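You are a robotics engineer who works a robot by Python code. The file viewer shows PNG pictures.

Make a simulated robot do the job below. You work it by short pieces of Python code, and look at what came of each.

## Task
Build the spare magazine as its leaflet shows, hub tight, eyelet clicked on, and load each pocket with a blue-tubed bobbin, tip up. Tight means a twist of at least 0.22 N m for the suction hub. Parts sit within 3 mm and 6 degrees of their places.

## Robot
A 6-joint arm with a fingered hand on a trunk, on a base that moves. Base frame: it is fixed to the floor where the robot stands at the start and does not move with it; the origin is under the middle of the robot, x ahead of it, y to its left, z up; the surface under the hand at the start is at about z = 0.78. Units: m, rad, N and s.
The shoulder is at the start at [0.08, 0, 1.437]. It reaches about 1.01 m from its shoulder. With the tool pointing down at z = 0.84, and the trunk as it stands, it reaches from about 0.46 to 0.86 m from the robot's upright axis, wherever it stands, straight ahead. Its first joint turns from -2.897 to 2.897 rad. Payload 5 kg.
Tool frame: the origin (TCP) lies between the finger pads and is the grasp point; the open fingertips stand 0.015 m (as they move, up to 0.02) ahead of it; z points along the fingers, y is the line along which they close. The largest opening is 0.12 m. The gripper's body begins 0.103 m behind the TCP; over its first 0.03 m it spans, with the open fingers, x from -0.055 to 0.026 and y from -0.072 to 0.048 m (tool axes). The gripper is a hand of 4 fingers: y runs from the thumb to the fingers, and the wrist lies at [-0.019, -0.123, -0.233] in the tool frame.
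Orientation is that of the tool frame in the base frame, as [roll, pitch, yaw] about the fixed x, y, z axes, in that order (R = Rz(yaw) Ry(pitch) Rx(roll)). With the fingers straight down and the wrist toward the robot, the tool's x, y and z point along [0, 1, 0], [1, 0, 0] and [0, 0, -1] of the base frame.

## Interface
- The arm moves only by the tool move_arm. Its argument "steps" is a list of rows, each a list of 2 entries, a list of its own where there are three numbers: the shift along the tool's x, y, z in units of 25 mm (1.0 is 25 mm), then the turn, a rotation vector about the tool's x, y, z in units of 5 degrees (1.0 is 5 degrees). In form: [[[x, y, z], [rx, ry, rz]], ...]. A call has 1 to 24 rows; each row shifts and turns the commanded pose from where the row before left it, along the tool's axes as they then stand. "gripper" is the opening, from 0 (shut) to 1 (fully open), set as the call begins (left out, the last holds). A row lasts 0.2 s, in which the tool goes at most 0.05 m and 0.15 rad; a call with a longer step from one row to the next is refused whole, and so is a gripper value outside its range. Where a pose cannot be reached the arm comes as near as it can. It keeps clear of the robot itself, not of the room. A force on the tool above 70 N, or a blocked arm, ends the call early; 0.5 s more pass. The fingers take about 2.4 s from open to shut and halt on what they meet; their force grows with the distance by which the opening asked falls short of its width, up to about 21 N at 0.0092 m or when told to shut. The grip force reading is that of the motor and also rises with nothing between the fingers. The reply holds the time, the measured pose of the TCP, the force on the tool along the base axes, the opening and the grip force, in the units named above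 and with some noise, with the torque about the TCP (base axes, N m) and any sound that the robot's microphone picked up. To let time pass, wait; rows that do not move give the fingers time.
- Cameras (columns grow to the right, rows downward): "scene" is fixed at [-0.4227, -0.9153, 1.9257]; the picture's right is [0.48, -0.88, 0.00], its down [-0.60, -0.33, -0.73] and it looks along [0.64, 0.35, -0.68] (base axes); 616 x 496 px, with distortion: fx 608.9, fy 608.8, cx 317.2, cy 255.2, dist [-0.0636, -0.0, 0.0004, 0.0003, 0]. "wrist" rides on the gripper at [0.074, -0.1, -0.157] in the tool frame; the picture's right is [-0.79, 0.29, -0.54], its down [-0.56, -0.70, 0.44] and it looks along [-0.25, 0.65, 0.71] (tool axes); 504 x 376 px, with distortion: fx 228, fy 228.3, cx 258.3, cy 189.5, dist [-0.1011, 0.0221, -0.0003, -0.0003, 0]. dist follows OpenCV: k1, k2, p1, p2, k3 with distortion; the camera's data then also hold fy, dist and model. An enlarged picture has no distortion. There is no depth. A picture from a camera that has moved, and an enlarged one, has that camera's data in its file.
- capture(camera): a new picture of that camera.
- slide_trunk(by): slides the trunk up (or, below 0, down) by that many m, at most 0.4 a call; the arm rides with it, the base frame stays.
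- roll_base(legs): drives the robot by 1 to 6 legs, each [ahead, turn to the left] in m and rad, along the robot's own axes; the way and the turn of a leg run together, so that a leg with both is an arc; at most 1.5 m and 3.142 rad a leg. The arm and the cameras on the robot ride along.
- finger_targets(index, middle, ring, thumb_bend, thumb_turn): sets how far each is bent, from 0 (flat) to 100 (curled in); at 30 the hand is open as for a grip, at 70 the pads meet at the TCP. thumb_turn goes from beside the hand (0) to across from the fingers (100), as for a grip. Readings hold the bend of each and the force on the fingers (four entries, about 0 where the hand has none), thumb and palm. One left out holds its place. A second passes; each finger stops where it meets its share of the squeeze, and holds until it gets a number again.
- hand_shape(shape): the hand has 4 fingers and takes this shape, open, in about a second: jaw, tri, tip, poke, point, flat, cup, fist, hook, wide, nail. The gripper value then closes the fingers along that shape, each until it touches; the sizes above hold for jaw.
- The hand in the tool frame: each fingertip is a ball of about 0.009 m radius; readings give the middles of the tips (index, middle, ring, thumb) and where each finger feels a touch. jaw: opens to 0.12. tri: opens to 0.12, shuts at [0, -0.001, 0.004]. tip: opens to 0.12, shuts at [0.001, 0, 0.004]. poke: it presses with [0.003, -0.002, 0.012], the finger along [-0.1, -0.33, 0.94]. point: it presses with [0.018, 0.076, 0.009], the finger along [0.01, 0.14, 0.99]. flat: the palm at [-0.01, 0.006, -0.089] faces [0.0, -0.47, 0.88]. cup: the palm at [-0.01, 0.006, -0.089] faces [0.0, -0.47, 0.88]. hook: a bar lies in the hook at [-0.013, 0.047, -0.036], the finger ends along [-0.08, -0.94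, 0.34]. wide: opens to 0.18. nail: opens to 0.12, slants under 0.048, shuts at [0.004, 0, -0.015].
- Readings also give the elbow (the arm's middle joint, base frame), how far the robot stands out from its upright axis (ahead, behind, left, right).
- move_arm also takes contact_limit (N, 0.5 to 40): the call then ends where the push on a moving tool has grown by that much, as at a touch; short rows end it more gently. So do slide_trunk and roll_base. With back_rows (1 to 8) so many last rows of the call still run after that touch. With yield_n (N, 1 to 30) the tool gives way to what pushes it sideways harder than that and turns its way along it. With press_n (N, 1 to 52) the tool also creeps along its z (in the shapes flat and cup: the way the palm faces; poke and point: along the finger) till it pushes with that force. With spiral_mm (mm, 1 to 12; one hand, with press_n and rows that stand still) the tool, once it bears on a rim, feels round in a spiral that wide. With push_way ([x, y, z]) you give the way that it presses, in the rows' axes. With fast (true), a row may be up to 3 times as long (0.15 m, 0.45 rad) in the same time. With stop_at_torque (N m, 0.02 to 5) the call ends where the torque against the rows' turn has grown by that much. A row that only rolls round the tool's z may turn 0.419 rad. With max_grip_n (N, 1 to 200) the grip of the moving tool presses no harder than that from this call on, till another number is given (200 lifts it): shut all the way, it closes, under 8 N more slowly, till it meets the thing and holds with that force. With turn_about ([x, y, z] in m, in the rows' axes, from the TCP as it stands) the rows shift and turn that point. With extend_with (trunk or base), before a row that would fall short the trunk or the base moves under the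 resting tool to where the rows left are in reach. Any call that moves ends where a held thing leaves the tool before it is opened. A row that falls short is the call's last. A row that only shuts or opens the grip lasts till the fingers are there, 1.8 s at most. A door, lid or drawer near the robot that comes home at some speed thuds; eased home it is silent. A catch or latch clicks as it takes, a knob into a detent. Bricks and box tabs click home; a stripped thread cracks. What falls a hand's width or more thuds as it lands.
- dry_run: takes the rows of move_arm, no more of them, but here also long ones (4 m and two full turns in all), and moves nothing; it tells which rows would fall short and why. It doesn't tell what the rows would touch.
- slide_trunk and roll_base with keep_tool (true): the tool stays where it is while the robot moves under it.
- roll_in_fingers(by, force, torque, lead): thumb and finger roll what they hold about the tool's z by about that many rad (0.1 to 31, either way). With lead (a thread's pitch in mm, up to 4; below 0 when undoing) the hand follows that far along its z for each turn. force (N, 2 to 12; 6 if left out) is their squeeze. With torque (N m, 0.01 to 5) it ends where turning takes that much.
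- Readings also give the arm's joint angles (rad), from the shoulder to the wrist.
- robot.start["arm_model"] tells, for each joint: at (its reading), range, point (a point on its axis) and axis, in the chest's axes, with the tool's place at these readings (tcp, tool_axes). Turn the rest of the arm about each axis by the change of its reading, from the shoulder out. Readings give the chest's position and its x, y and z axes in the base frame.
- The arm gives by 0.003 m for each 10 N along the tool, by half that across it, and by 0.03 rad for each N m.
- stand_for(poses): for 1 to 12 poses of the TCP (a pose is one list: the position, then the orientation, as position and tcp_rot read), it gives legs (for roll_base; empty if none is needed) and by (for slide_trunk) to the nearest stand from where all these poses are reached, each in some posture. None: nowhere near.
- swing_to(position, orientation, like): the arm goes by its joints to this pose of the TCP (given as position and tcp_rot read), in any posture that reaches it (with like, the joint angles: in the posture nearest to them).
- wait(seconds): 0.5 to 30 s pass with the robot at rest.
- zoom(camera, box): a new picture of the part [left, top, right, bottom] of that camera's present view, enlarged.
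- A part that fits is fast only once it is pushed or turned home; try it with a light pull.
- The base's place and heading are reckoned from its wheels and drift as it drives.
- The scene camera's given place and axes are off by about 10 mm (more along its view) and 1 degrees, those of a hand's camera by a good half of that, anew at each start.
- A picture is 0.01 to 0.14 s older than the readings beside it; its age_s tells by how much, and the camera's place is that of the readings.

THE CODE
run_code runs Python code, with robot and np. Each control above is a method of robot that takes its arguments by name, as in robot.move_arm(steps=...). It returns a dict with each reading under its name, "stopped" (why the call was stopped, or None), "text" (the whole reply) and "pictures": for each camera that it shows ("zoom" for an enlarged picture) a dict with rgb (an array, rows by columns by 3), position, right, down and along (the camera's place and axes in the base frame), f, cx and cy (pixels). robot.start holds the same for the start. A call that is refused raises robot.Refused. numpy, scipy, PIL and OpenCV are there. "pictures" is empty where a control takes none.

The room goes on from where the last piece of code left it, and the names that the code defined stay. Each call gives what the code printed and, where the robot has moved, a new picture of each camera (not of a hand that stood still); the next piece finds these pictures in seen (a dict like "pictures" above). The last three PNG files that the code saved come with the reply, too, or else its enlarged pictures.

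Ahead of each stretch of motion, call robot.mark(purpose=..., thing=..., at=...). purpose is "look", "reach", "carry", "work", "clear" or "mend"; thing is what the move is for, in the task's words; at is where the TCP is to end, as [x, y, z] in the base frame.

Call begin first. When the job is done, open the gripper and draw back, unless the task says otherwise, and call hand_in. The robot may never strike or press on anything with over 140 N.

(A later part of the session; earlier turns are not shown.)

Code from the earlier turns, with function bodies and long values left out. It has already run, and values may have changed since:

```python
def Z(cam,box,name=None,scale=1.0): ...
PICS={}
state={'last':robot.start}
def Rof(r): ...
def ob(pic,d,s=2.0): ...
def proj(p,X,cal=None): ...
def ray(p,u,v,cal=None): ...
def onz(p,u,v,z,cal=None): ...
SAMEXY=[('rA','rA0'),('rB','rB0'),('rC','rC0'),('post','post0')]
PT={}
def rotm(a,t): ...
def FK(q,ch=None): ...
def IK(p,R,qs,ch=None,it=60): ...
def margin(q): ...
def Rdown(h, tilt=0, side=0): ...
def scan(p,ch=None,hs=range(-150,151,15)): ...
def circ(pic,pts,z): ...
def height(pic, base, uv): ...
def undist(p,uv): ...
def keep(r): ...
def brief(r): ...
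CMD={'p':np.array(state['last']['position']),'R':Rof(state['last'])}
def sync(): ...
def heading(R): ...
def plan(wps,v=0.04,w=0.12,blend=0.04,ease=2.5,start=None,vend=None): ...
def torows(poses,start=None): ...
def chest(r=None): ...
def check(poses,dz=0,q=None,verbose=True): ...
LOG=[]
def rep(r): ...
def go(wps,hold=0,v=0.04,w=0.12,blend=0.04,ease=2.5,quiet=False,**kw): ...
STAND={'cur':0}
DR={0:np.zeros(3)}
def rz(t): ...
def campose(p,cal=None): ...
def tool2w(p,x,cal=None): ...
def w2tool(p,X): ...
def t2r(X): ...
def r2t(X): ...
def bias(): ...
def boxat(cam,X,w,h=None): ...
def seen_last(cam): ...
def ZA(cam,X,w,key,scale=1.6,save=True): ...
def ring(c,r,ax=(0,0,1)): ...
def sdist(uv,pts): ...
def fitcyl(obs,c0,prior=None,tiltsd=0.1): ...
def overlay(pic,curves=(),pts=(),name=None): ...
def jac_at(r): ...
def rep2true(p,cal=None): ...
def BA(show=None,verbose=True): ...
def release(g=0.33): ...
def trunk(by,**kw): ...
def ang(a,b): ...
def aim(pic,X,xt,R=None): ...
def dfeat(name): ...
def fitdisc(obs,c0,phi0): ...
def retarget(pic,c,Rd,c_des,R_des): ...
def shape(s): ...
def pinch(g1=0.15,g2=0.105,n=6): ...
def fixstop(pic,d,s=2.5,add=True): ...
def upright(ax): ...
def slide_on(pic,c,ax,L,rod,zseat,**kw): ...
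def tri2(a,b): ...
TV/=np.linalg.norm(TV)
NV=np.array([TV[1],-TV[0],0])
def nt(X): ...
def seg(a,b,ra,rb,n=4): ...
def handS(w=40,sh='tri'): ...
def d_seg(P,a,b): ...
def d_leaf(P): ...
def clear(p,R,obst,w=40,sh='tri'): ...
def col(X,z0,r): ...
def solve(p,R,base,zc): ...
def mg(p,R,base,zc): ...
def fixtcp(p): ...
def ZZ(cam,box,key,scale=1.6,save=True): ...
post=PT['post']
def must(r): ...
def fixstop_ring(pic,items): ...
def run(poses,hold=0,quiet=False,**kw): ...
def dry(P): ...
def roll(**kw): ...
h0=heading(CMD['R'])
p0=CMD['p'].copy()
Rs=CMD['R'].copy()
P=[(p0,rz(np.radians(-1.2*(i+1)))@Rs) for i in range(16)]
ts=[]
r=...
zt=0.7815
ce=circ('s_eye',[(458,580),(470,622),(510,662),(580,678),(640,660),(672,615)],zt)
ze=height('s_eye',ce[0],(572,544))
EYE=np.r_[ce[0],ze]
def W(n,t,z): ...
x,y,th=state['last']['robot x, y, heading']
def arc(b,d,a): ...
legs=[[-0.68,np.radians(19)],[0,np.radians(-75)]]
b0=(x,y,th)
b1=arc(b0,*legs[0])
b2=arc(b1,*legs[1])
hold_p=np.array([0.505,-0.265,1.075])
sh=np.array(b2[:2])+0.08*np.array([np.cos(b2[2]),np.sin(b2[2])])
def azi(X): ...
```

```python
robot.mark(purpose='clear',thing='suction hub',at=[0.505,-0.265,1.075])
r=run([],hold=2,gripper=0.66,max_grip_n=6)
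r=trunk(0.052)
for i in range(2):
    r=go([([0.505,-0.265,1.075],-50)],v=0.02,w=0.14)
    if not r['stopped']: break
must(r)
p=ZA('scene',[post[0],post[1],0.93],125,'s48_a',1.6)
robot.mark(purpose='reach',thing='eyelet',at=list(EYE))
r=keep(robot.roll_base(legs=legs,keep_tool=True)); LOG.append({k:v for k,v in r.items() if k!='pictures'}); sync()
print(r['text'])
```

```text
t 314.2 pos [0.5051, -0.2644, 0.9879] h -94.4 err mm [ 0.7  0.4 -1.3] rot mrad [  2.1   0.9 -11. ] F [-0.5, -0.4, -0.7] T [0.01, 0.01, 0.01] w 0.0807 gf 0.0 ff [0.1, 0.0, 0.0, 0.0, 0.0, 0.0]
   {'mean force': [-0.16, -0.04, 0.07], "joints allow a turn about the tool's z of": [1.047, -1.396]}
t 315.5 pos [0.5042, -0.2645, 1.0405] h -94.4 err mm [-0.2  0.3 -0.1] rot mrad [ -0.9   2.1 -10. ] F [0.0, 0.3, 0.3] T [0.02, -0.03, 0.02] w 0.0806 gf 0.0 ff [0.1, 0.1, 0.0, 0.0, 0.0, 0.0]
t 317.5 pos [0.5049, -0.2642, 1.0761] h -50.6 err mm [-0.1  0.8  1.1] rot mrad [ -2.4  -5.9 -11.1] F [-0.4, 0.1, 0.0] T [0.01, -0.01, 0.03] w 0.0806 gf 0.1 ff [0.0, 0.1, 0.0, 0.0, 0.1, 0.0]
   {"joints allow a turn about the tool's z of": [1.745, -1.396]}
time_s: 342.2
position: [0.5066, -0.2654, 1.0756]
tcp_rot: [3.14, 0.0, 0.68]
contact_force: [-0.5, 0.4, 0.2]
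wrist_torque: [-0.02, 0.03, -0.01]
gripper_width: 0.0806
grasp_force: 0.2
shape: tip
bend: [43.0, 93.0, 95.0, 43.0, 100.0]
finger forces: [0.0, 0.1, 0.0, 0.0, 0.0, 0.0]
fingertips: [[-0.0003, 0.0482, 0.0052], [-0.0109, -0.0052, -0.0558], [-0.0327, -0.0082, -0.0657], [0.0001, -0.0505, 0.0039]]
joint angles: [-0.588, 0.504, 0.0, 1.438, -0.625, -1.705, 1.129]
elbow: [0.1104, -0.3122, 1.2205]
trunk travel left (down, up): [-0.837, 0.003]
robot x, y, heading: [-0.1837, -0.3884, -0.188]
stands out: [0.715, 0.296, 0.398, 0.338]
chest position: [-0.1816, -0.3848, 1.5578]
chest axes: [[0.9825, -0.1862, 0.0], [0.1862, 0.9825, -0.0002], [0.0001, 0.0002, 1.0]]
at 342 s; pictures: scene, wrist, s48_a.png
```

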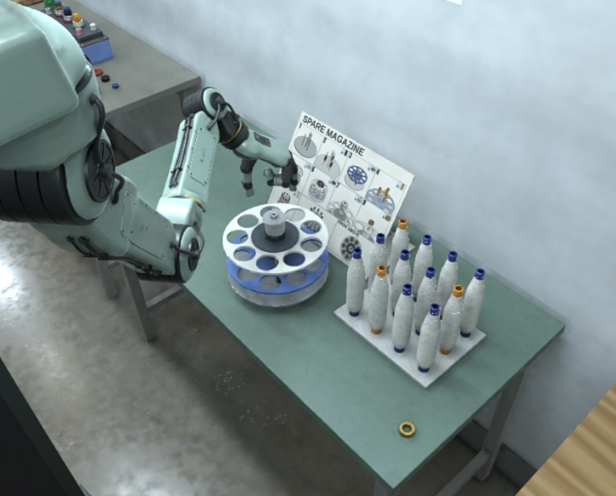

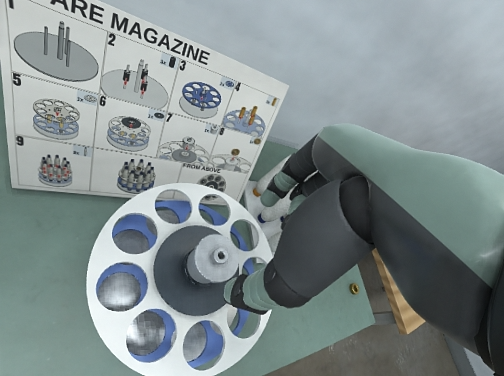

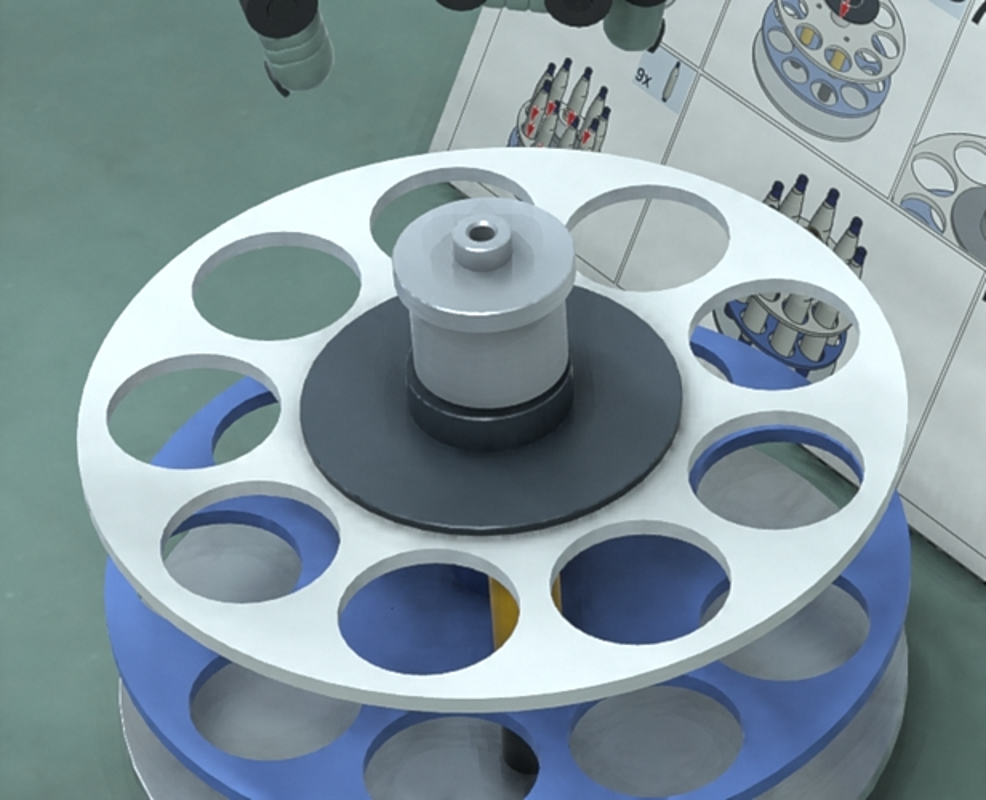

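```python
STAND['cur']=2; DR[2]=DR[1].copy()
p=ZZ('wrist',[100,180,260,330],'w49_a',2)
p=ZZ('wrist',[330,270,380,308],'w49_b',1.0)
p=ZZ('wrist',[0,110,90,200],'w49_c',1.3)
print(proj('w49_b',EYE),proj('w49_c',PT['L9']))
c,Rd=fitdisc([('s48_a','p-140',(429,611.5)),('s48_a','p-100',(641,589)),('s48_a','p-60',(777,469.5)),('s48_a','p-20',(774,334)),('s48_a','p-180',(251,542)),('s48_a','p-220',(194,411)),('s48_a','p-260',(277,285.5))],np.r_[post[:2],0.928],-19.3)
```

```text
[254.5026 170.5231] [ 99.4723 147.3383]
centre [ 0.4984 -0.2711  0.931 ] tilt [ 0.3439 -0.26  ] phi -20.18 res [ 0.3  2.3 -0.1 -4.5 -0.6  2.   0.5  0.5 -0.1  0.7  0.1 -0.1 -0.1 -1. ]
at 342 s; pictures: w49_a.png, w49_b.png, w49_c.png
```

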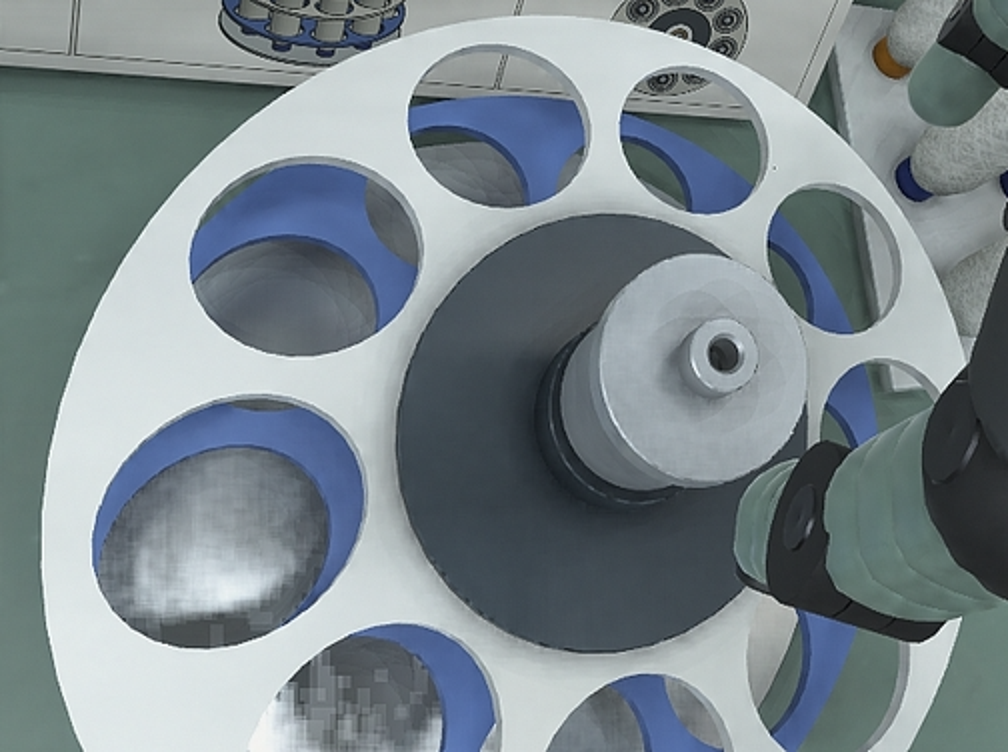

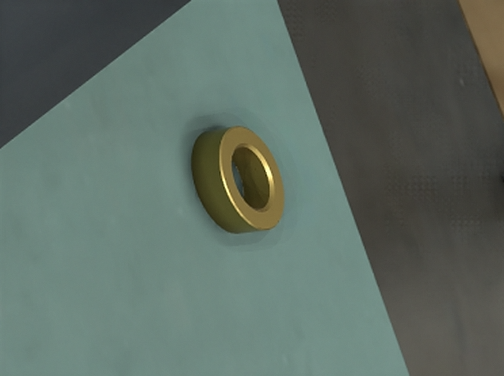

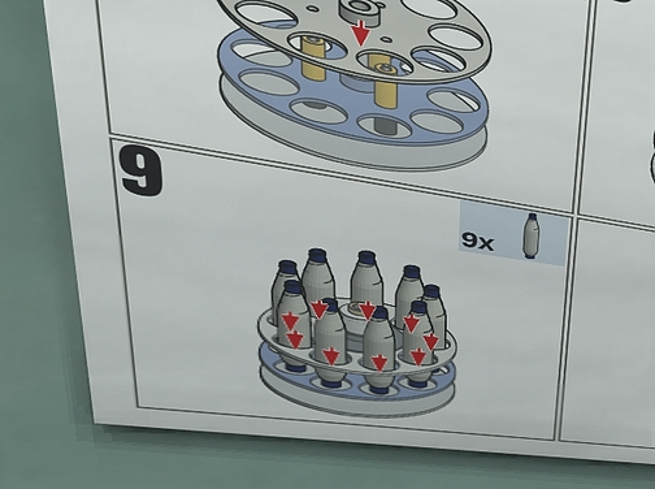

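```python
ob('s48_a',dict(nip=(482,232)),1.5); ob('w49_a',dict(nip=(725,352))); ob('w49_b',dict(eye=(254,179))); ob('w49_c',dict(L9=(110,136)))
PT['nip']=np.r_[post[:2],0.999]; SAMEXY.append(('nip','post'))
BA(['nip','eye','post','b00','b23'])
EYE=PT['eye']; T=t2r(EYE)
BOB={n:col(PT[n],0.79,0.021) for n in PT if n[0]=='b' and n[1:].isdigit()}
P=plan([([0.40,-0.40,1.075],-45),([0.29,-0.62,0.97],-45),([T[0],T[1],0.89],-45),([T[0],T[1],0.85],-45)],v=0.045,blend=0.04)
check(P); print(dry(P)); cl=[clear(r2t(p),R,BOB,120) for p,R in P]; print({k:min(c[k] for c in cl) for k in BOB})
```

```text
cost 31.9 n 467
{'scene': array([-0.0074,  0.0026, -0.003 , -0.0051, -0.0056,  0.007 ]), 'wrist': array([ 0.0017,  0.    , -0.0051, -0.0015,  0.0059,  0.0009]), 'dq': array([-0.    ,  0.0008,  0.0002, -0.0014,  0.0004,  0.0004])}
DR {0: array([0., 0., 0.]), 1: array([-0.0035, -0.0057, -0.0121]), 2: array([-0.0063, -0.0056, -0.0033])} [0.0005 0.0005 0.0014 0.0008 0.0011 0.0024]
nip [ 0.501  -0.2698  0.9995] [0.0007 0.0006 0.0011]
eye [ 0.2433 -0.7423  0.7924] [0.0012 0.001  0.0016]
post [ 0.5009 -0.2697  0.9667] [0.0007 0.0006 0.001 ]
b00 [ 0.4775 -0.5024  1.0027] [0.0008 0.0009 0.0011]
b23 [ 0.5446 -0.7641  1.0028] [0.0011 0.0012 0.0011]
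rows 17 margin 0.28 err 0.0000 dq 0.14 elbow low [-0.1041 -0.3993  1.149 ] q end [ 0.6194 -0.0187  0.      1.505   0.0175 -0.841  -0.0286]
every row is in reach
{'b00': 46, 'b01': 29, 'b02': 22, 'b03': 28, 'b10': 100, 'b11': 93, 'b12': 96, 'b13': 103, 'b20': 166, 'b21': 165, 'b22': 170, 'b23': 177}
at 342 s; pictures: scene, wrist
```

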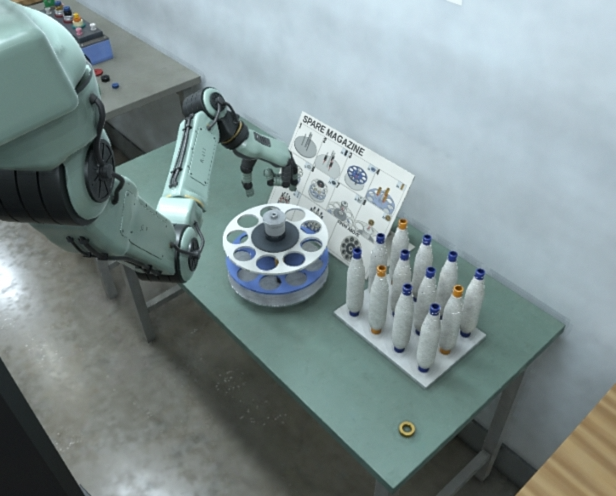

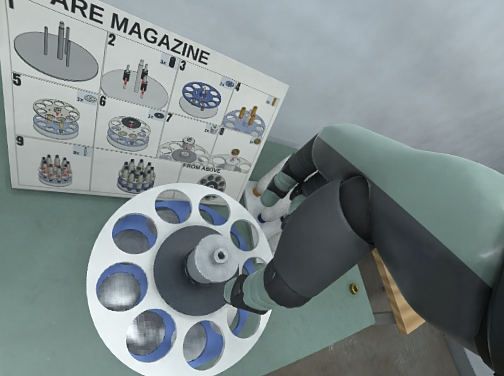

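```python
P=plan([(W(0.45,-0.25,1.075),-45),(W(0.43,-0.52,0.97),-38),([T[0],T[1],0.885],-35),([T[0],T[1],0.845],-35)],v=0.045,blend=0.04)
check(P); cl=[clear(r2t(p),R,BOB,80) for p,R in P]; print({k:min(c[k] for c in cl) for k in ['b00','b01','b02','b03']},clear(np.r_[EYE[:2],0.845],Rdown(-35),BOB,120)['b03'],clear(np.r_[EYE[:2],0.79],Rdown(-35),BOB,50))
assert min(min(c.values()) for c in cl)>25
r=must(run(P))
r=shape('nail'); print(r['fingertips'])
p=ZA('wrist',EYE,100,'w50_a',1.5); print(proj('w50_a',EYE))
```

```text
rows 18 margin 0.24 err 0.0000 dq 0.16 elbow low [-0.0988 -0.4041  1.149 ] q end [ 0.6756 -0.0004  0.      1.4698  0.2015 -0.8495 -0.3368]
{'b00': 99, 'b01': 89, 'b02': 87, 'b03': 74} 75 {'b00': 253, 'b01': 210, 'b02': 144, 'b03': 84, 'b10': 311, 'b11': 247, 'b12': 189, 'b13': 146, 'b20': 351, 'b21': 295, 'b22': 247, 'b23': 214}
t 346.3 pos [0.2514, -0.7358, 0.8434] h -34.9 err mm [ 0.2  1.7 -1.6] rot mrad [-1.8 -4.3  2.1] F [-0.5, 0.4, -0.6] T [0.0, -0.04, 0.02] w 0.0806 gf 0.1 ff [0.0, 0.0, 0.1, 0.0, 0.0, 0.0]
   {"joints allow a turn about the tool's z of": [2.443, -1.92]}
t 347.2 pos [0.2512, -0.7353, 0.8434] h -34.9 err mm [ 0.   2.2 -1.6] rot mrad [-1.8 -4.3  2.1] F [0.4, 0.1, -0.3] T [0.0, -0.05, 0.02] w 0.1123 gf 0.1 ff [0.0, 0.0, 0.0, 0.0, 0.0, 0.1]
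[[0.0004, 0.0674, 0.0045], [-0.0109, -0.0052, -0.0558], [-0.0327, -0.0082, -0.0657], [-0.0003, -0.069, 0.0015]]
[375.9168 276.3596]
at 347 s; pictures: scene, wrist, w50_a.png
```

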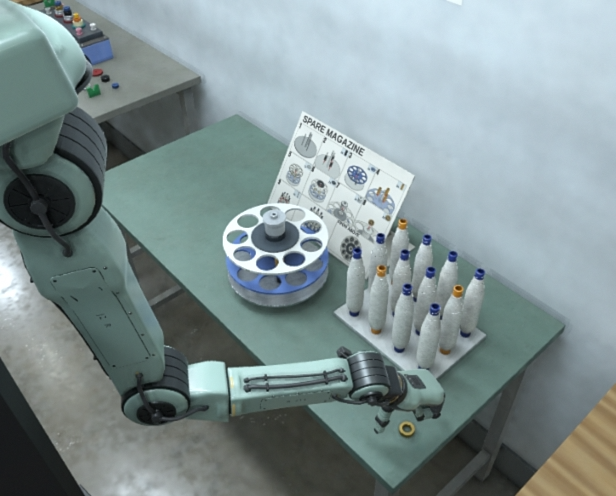

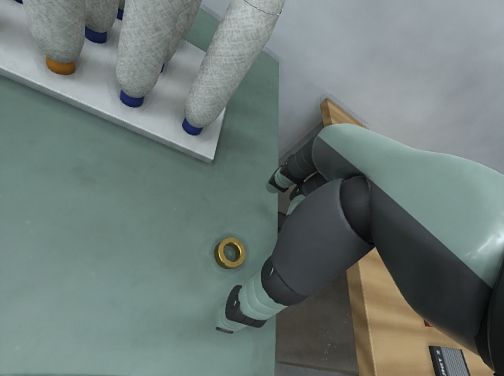

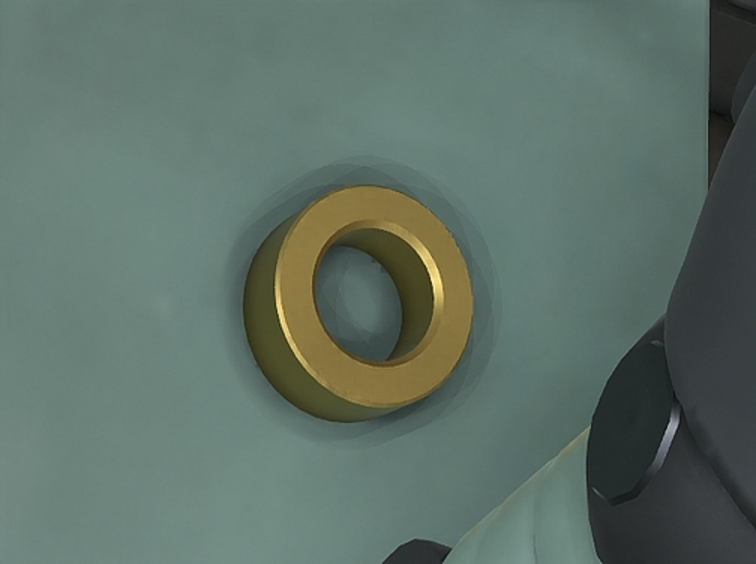

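```python
ob('w50_a',dict(eye=(378,293)))
BA(['eye'])
EYE=PT['eye']; print(circ('w50_a',[(274,290),(368,185),(473,305),(385,408),(300,212),(450,378)],EYE[2]),circ('w50_a',[(243,305),(262,240),(270,385),(345,422)],EYE[2]-0.0105))
Y=onz('w50_a',378,293,EYE[2])
tgt=aim('w50_a',Y+[0,0,0.022],[0.002,0,0])
r=must(go([(tgt,None)],v=0.006,ease=1,hold=2,gripper=0.36)); print(r['fingertips'],r['bend'])
p=ZZ('wrist',[200,180,310,280],'w51_a',1.6)
p=ZA('scene',EYE+[0,0,0.015],55,'s51_a',1.5)
```

```text
cost 33.2 n 475
{'scene': array([-0.0077,  0.0024, -0.0037, -0.0052, -0.0053,  0.0073]), 'wrist': array([ 0.0015, -0.    , -0.0051, -0.0018,  0.0068,  0.0013]), 'dq': array([-0.    ,  0.0014,  0.    , -0.0014, -0.0005,  0.0005])}
DR {0: array([0., 0., 0.]), 1: array([-0.0035, -0.0057, -0.0124]), 2: array([-0.0058, -0.0056, -0.0012])} [0.0005 0.0005 0.0014 0.0008 0.0008 0.0017]
eye [ 0.2429 -0.7425  0.7928] [0.0009 0.001  0.0013]
(array([ 0.2428, -0.7424]), np.float64(0.032), np.float64(0.0001)) (array([ 0.2429, -0.7422]), np.float64(0.0318), np.float64(0.00011))
t 351.2 pos [0.2483, -0.7389, 0.8149] h -34.9 err mm [ 0.3  0.9 -0.6] rot mrad [-1.8 -4.3  2.1] F [0.2, -0.5, 0.6] T [0.03, 0.02, -0.01] w 0.0426 gf 0.2 ff [0.1, 0.0, 0.0, 0.0, 0.0, 0.0]
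   {'mean force': [-0.21, 0.16, -0.23], "joints allow a turn about the tool's z of": [2.269, -1.571]}
[[0.003, 0.0299, -0.0152], [-0.0118, -0.0056, -0.0557], [-0.0327, -0.0082, -0.0657], [0.0027, -0.0311, -0.0169]] [66.0, 93.0, 95.0, 47.0, 100.0]
at 351 s; pictures: scene, wrist, w51_a.png, s51_a.png
```

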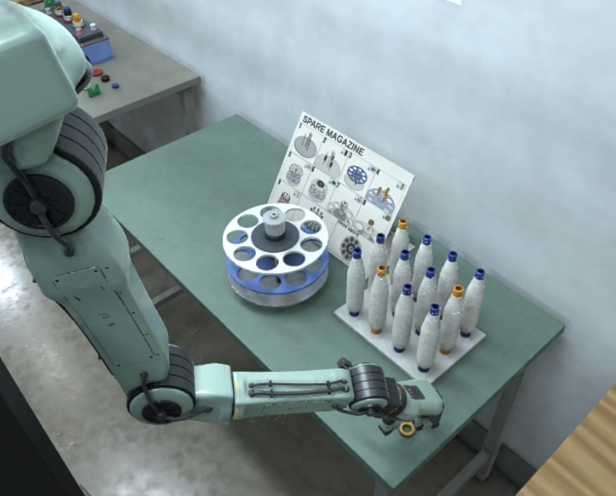

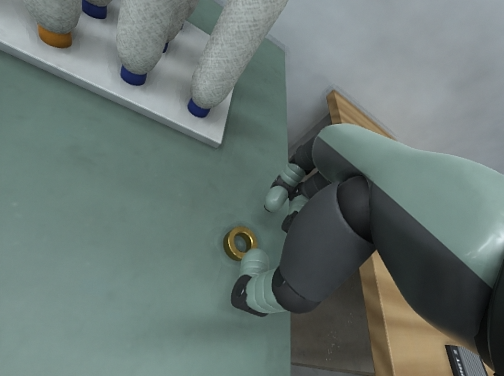

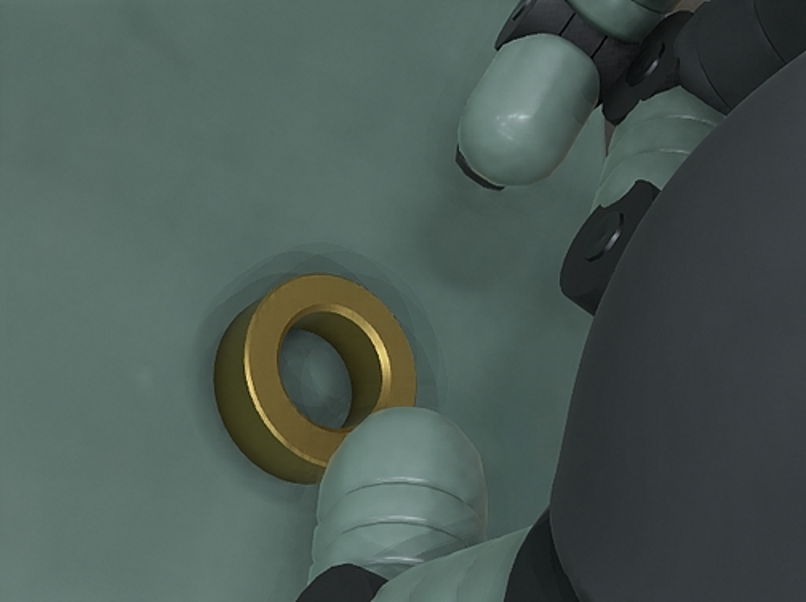

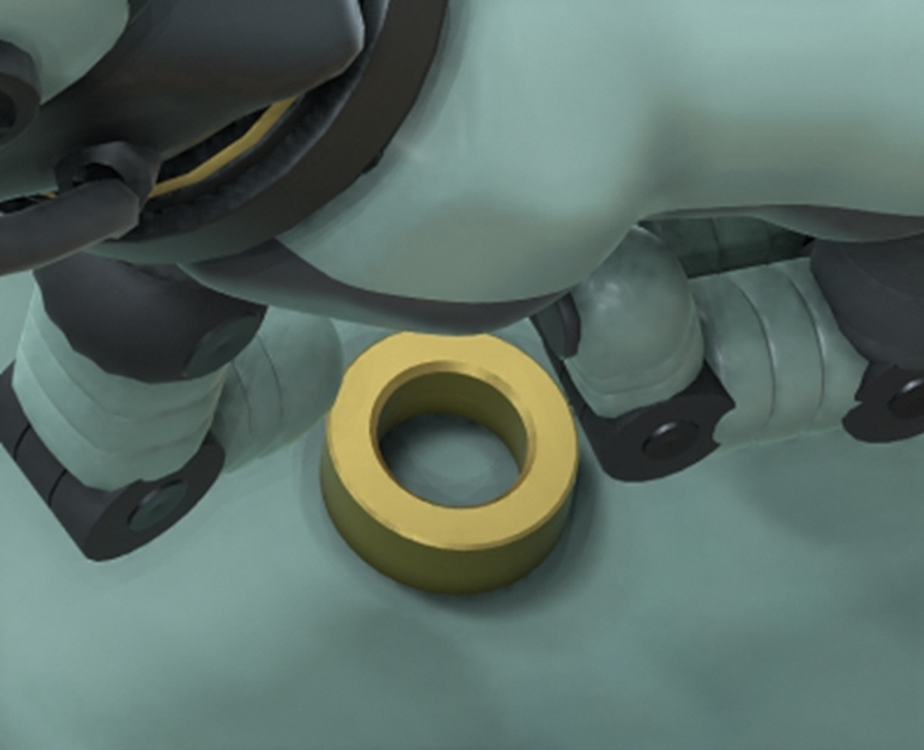

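```python
Y=onz('w51_a',334,367,EYE[2]); print(w2tool('w51_a',Y))
tgt=aim('w51_a',Y,[0.003,-0.0005,-0.020]); print(tgt)
p0=CMD['p'].copy()
r=go([([tgt[0],tgt[1],p0[2]-0.015],None),(tgt,None)],v=0.004,ease=0,blend=0.005,contact_limit=3)
print(r['fingertips'])
p=ZZ('wrist',[215,175,325,275],'w52_a',1.6); print(proj('w52_a',tool2w('w52_a',[0.003,-0.0005,w2tool('w52_a',Y)[2]])),w2tool('w52_a',Y))
```

```text
[ 0.002  -0.0004  0.0232]
[ 0.2477 -0.7408  0.7724]
STOPPED: stopped in row 11: the force on the tool changed by as much as was asked; the commanded pose now lies on the row's line, as far along as the tool got
t 354.4 pos [0.2489, -0.7403, 0.7746] h -34.9 err mm [0. 0. 0.] rot mrad [0. 0. 0.] F [0.7, 0.2, 2.4] T [-0.06, -0.05, 0.0] w 0.0435 gf 0.1 ff [2.0, 0.0, 0.0, 0.0, 0.1, 0.0]
   {'touch': [[0.0067, 0.0261, -0.0058], None, None, None], "joints allow a turn about the tool's z of": [1.92, -1.222], 'stopped in row 11': "the force on the tool changed by as much as was asked; the commanded pose now lies on the row's line, as far along as the tool got"}
[[0.0028, 0.031, -0.0157], [-0.011, -0.0053, -0.0565], [-0.0332, -0.0073, -0.065], [0.0018, -0.0324, -0.0169]]
[386.3789 310.1428] [ 0.0035 -0.0007 -0.0187]
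at 354 s; pictures: scene, wrist, w52_a.png
```

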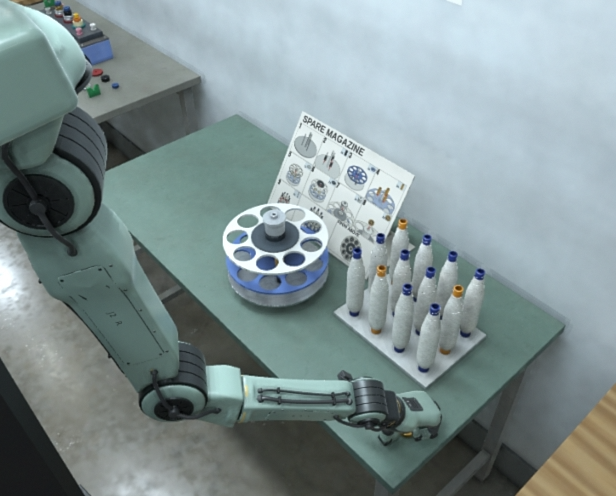

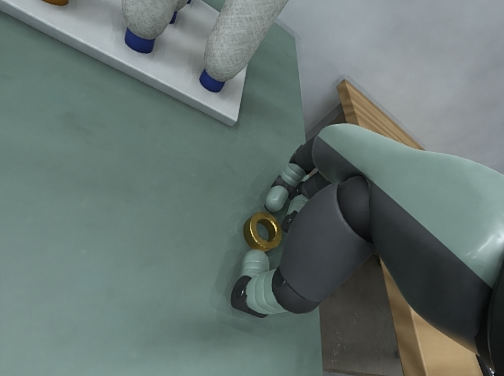

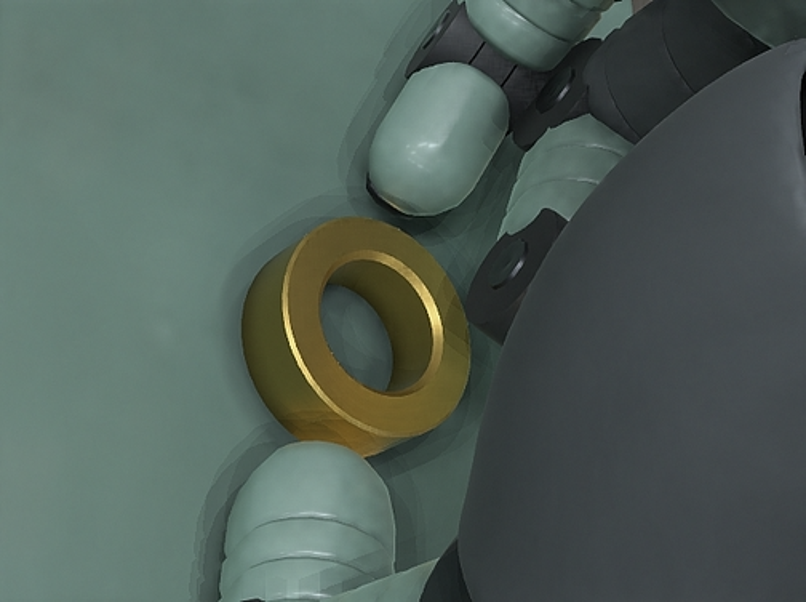

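```python
r=run([],hold=3,gripper=0.19,max_grip_n=5,press_n=2); print(r['fingertips'])
p=ZZ('wrist',[215,175,325,275],'w53_a',1.6)
```

```text
t 356.6 pos [0.2483, -0.7399, 0.7738] h -35.0 err mm [0. 0. 0.] rot mrad [0. 0. 0.] F [0.4, -0.3, 3.2] T [0.03, 0.0, -0.02] w 0.0275 gf 4.9 ff [5.6, 0.1, 0.1, 0.0, 5.2, 0.0]
   {'mean force': [-0.3, 0.2, 2.35], 'touch': [[0.0034, 0.0159, -0.0144], None, None, [0.0039, -0.016, -0.0157]], "joints allow a turn about the tool's z of": [1.92, -1.222]}
[[0.004, 0.0212, -0.0155], [-0.0108, -0.0029, -0.0667], [-0.0328, -0.0058, -0.0757], [0.0027, -0.0238, -0.0158]]
at 357 s; pictures: scene, wrist, w53_a.png
```

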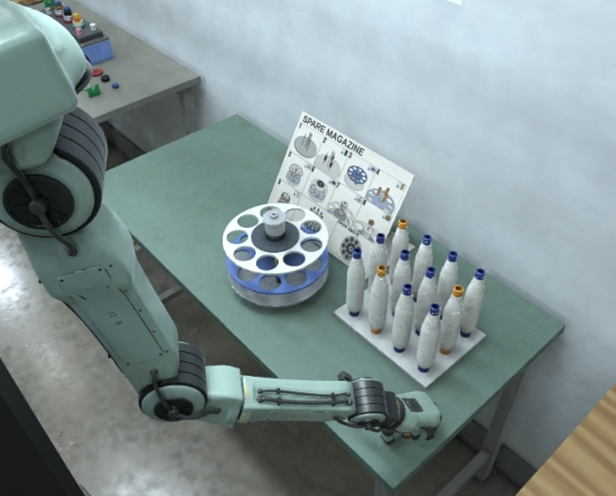

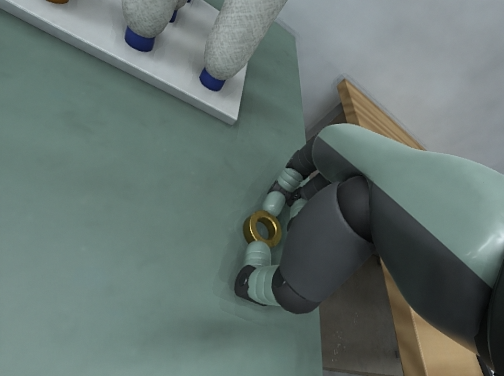

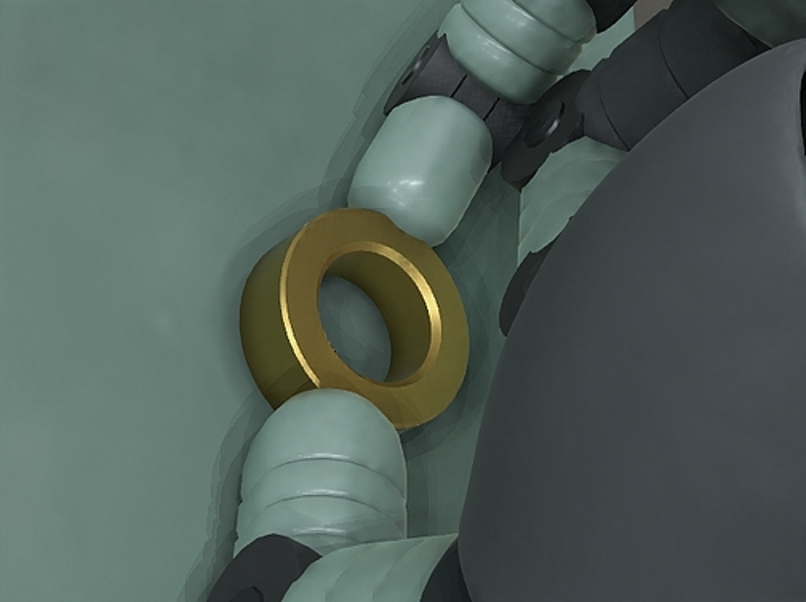

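```python
nip=PT['nip']
robot.mark(purpose='carry',thing='eyelet',at=list(t2r([nip[0],nip[1],0.985])))
r=must(go([(CMD['p']+[0,0,0.035],None)],v=0.008,ease=1,hold=1)); print(r['fingertips'])
p=ZZ('wrist',[215,175,325,275],'w54_a',1.6)
```

```text
t 358.2 pos [0.2496, -0.7401, 0.8084] h -35.0 err mm [ 1.3 -0.2 -0.4] rot mrad [-1.6  1.1  0. ] F [-0.8, 0.2, -0.1] T [-0.01, -0.02, 0.0] w 0.0274 gf 5.4 ff [4.6, 0.0, 0.1, 0.0, 4.6, 0.0]
   {'touch': [[0.0029, 0.0163, -0.015], None, None, [0.0033, -0.0157, -0.0158]], "joints allow a turn about the tool's z of": [2.094, -1.571]}
[[0.004, 0.0212, -0.0155], [-0.0108, -0.0029, -0.0667], [-0.0328, -0.0058, -0.0757], [0.0027, -0.0238, -0.0158]]
at 358 s; pictures: scene, wrist, w54_a.png
```

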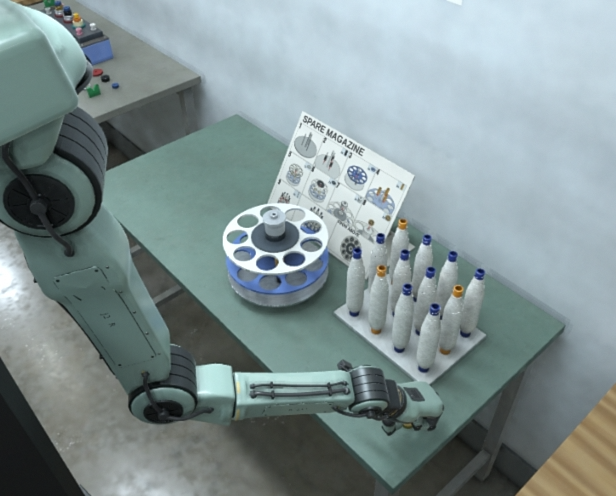

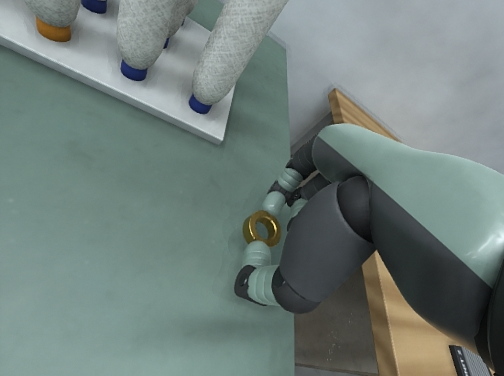

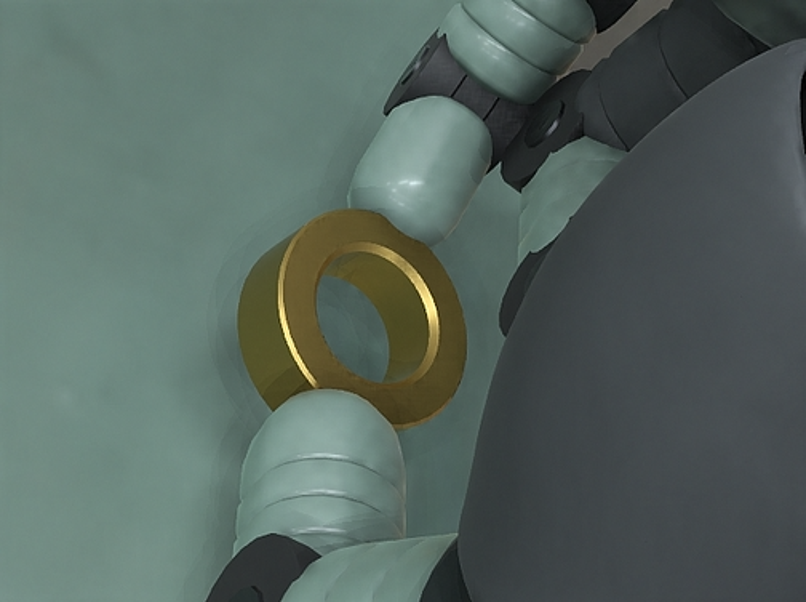

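```python
tR=Rdown(-30); tgt=t2r([nip[0],nip[1],1.001])-tR@[0.003,0,0]
P=plan([(t2r(W(0.455,-0.60,0.88)),-35),(t2r(W(0.46,-0.30,1.02)),-32),(tgt+[-0.01,-0.025,0.018],-30),(tgt,-30)],v=0.035,blend=0.04,ease=3)
check(P); cl=[clear(r2t(p),R,BOB,50) for p,R in P]; print({k:min(c[k] for c in cl) for k in ['b00','b01','b02','b03']})
assert min(min(c.values()) for c in cl)>25
r=must(run(P))
p=ZZ('wrist',[215,175,325,275],'w55_a',1.8)
p=ZA('scene',nip+[0,0,0.005],45,'s55_a',1.6)
```

```text
rows 22 margin 0.50 err 0.0000 dq 0.12 elbow low [-0.1042 -0.3993  1.1488] q end [-0.5319  0.3717  0.      1.4343 -0.4872 -1.3778  0.858 ]
{'b00': 66, 'b01': 69, 'b02': 67, 'b03': 68}
t 363.0 pos [0.5056, -0.2673, 1.0002] h -30.2 err mm [ 0.2 -0.4 -0.8] rot mrad [-3.   4.8 -3.2] F [-0.3, 0.6, -0.8] T [0.0, 0.01, 0.03] w 0.0275 gf 4.9 ff [4.7, 0.0, 0.1, 0.0, 4.9, 0.1]
   {'touch': [[0.0024, 0.0156, -0.0151], None, None, [0.0034, -0.0161, -0.0171]], "joints allow a turn about the tool's z of": [1.222, -2.443]}
at 363 s; pictures: scene, wrist, w55_a.png, s55_a.png
```

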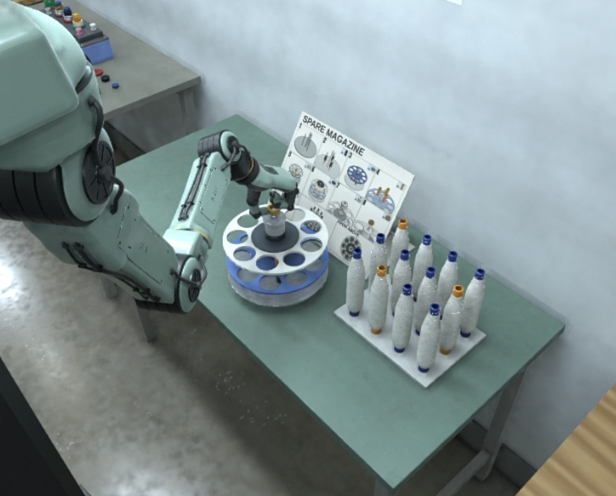

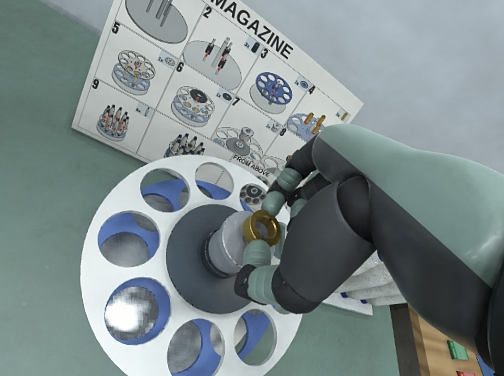

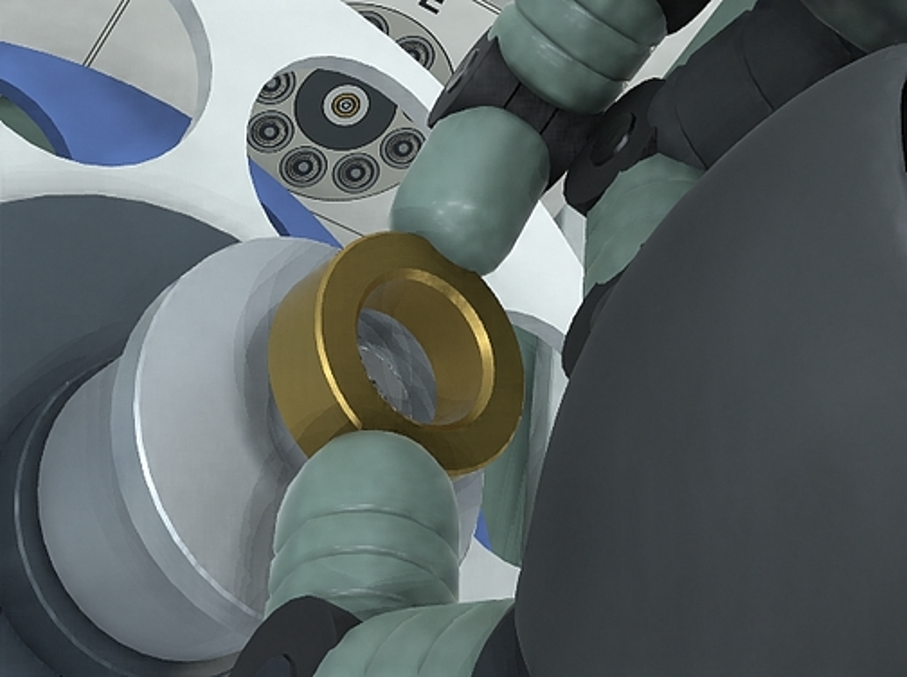

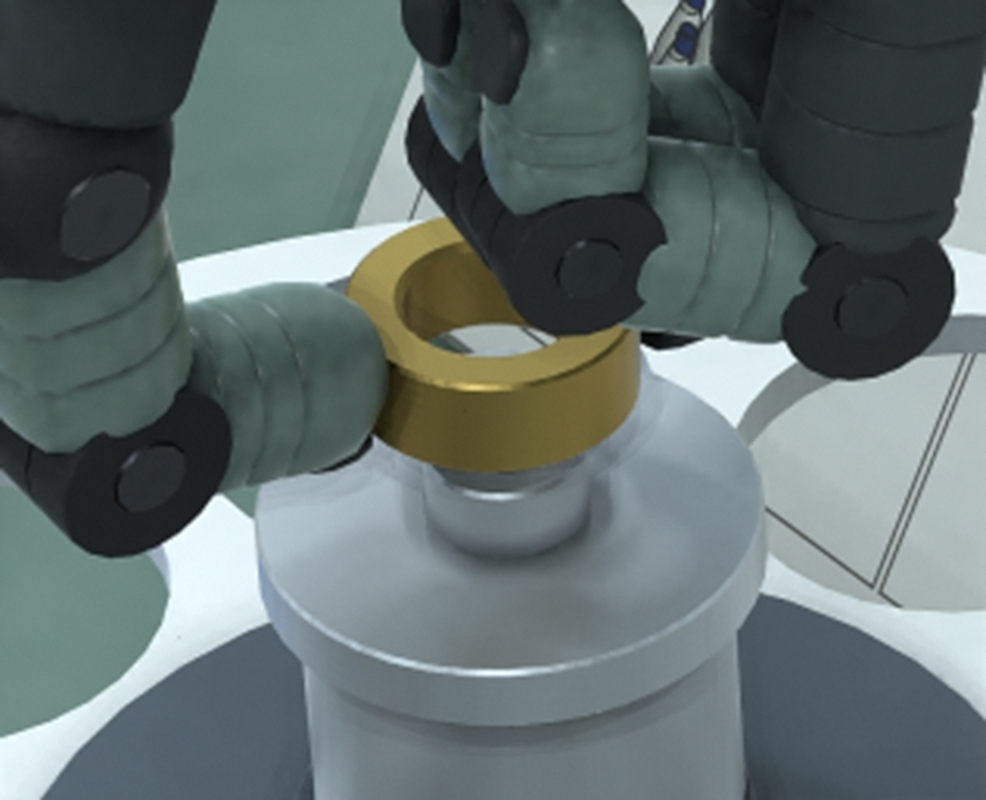

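```python
nip=PT['nip']
HF=circ('s55_a',[(258,520),(763,500),(510,671),(340,632),(680,630)],nip[2]-0.0098); print(HF,nip)
fixstop_ring('w55_a',[('w55_a',np.r_[HF[0],nip[2]-0.0098],HF[1]/2,[(137,410),(175,283),(285,238),(175,545),(250,610)])])
c,ax=fitcyl([('s55_a',0.0003,0.0158,[(348,290),(440,219),(495,388),(580,368),(420,375),(625,330)]),('s55_a',0.0105,0.016,[(500,471),(640,385),(400,448),(590,448)]),
 ('w55_a',0.0003,0.0158,[(319,330),(395,232),(525,380),(460,474),(350,410),(490,285)]),('w55_a',0.0105,0.016,[(269,350),(285,292),(290,435)])],tool2w('w55_a',[0.003,0,-0.017]))
NP=np.r_[HF[0],nip[2]]
print(w2tool('w55_a',c),'bottom - nipple',c-ax*0.0108-NP, c-ax*0.0108-nip)
overlay('s55_a',[ring(c,0.0158,ax),ring(c-ax*0.0105,0.016,ax),ring(NP,0.009),ring(NP-[0,0,0.0098],HF[1]/2)])
```

```text
(array([ 0.5021, -0.2699]), np.float64(0.0555), np.float64(0.00038)) [ 0.5011 -0.2699  0.9996]
stop fix [ 0.   0.8 -0.2 -0.  -0.  -0. ] res [ 1.5 -0.5  0.4 -1.5  1. ]
top [ 0.5036 -0.2683  1.0179] tilt deg [ 1.9739 -1.1921] rms px 2.9
[ 0.0037 -0.0006 -0.0176] bottom - nipple [0.0011 0.0018 0.0075] [0.0021 0.0017 0.0075]
at 363 s; pictures: s55_a_o.png
```

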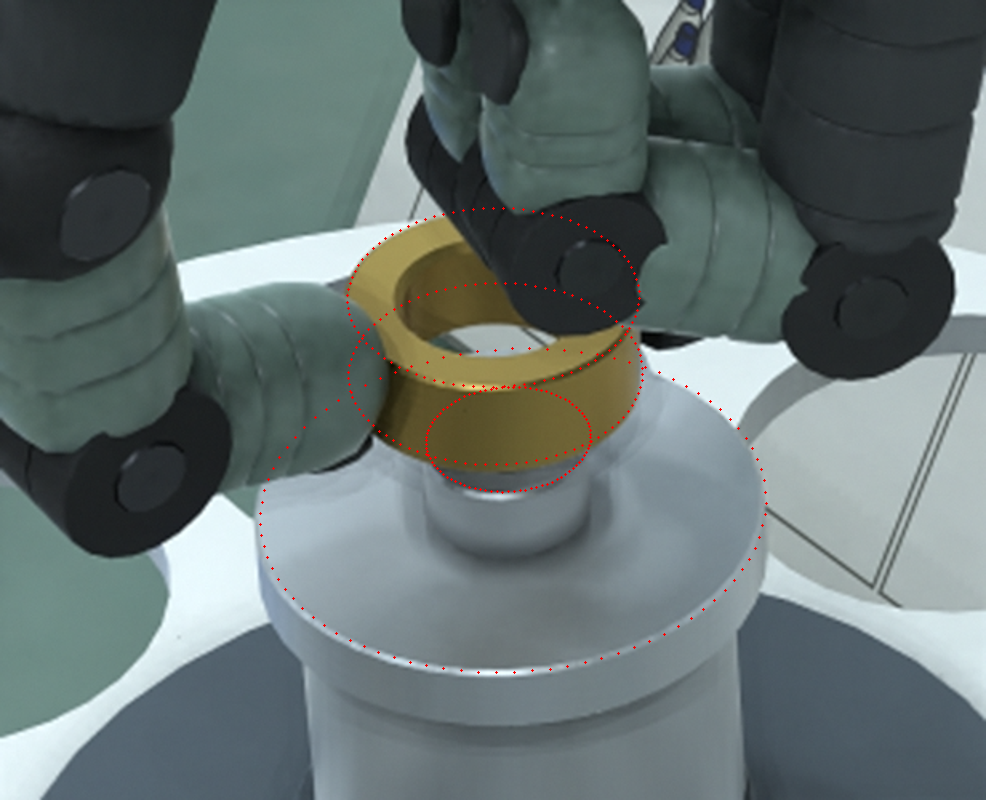

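```python
axh=ax+np.array([0,0,1.]); axh/=np.linalg.norm(axh)
b=c-ax*0.0108; NP2=(NP*0.6+nip*0.4)
tp,tR=retarget('w55_a',b,np.eye(3),NP2+[0,0,0.004],upright(axh))
robot.mark(purpose='carry',thing='eyelet',at=list(tp-[0,0,0.014]))
r=go([(tp,tR),(tp-[0,0,0.016],tR)],v=0.0018,w=0.02,blend=0.001,ease=0,contact_limit=3); print(r['fingertips'])
p=ZZ('wrist',[215,175,325,275],'w56_a',1.6)
p=ZA('scene',nip+[0,0,0.005],45,'s56_a',1.6)
```

```text
STOPPED: stopped in row 12: the force on the tool changed by as much as was asked; the commanded pose now lies on the row's line, as far along as the tool got
t 365.9 pos [0.5055, -0.2682, 0.9859] h -30.2 err mm [0. 0. 0.] rot mrad [0. 0. 0.] F [2.2, 1.1, 0.7] T [0.01, 0.03, -0.01] w 0.0268 gf 4.5 ff [5.3, 0.0, 0.0, 0.0, 4.4, 0.1]
   {'touch': [[0.0037, 0.015, -0.0146], None, None, [0.0045, -0.0154, -0.0161]], "joints allow a turn about the tool's z of": [1.222, -2.443], 'heard': 'snap', 'stopped in row 12': "the force on the tool changed by as much as was asked; the commanded pose now lies on the row's line, as far along as the tool got"}
[[0.004, 0.0217, -0.0149], [-0.0108, -0.0029, -0.0667], [-0.0328, -0.0058, -0.0757], [0.0029, -0.0235, -0.017]]
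at 366 s; pictures: scene, wrist, w56_a.png, s56_a.png
```

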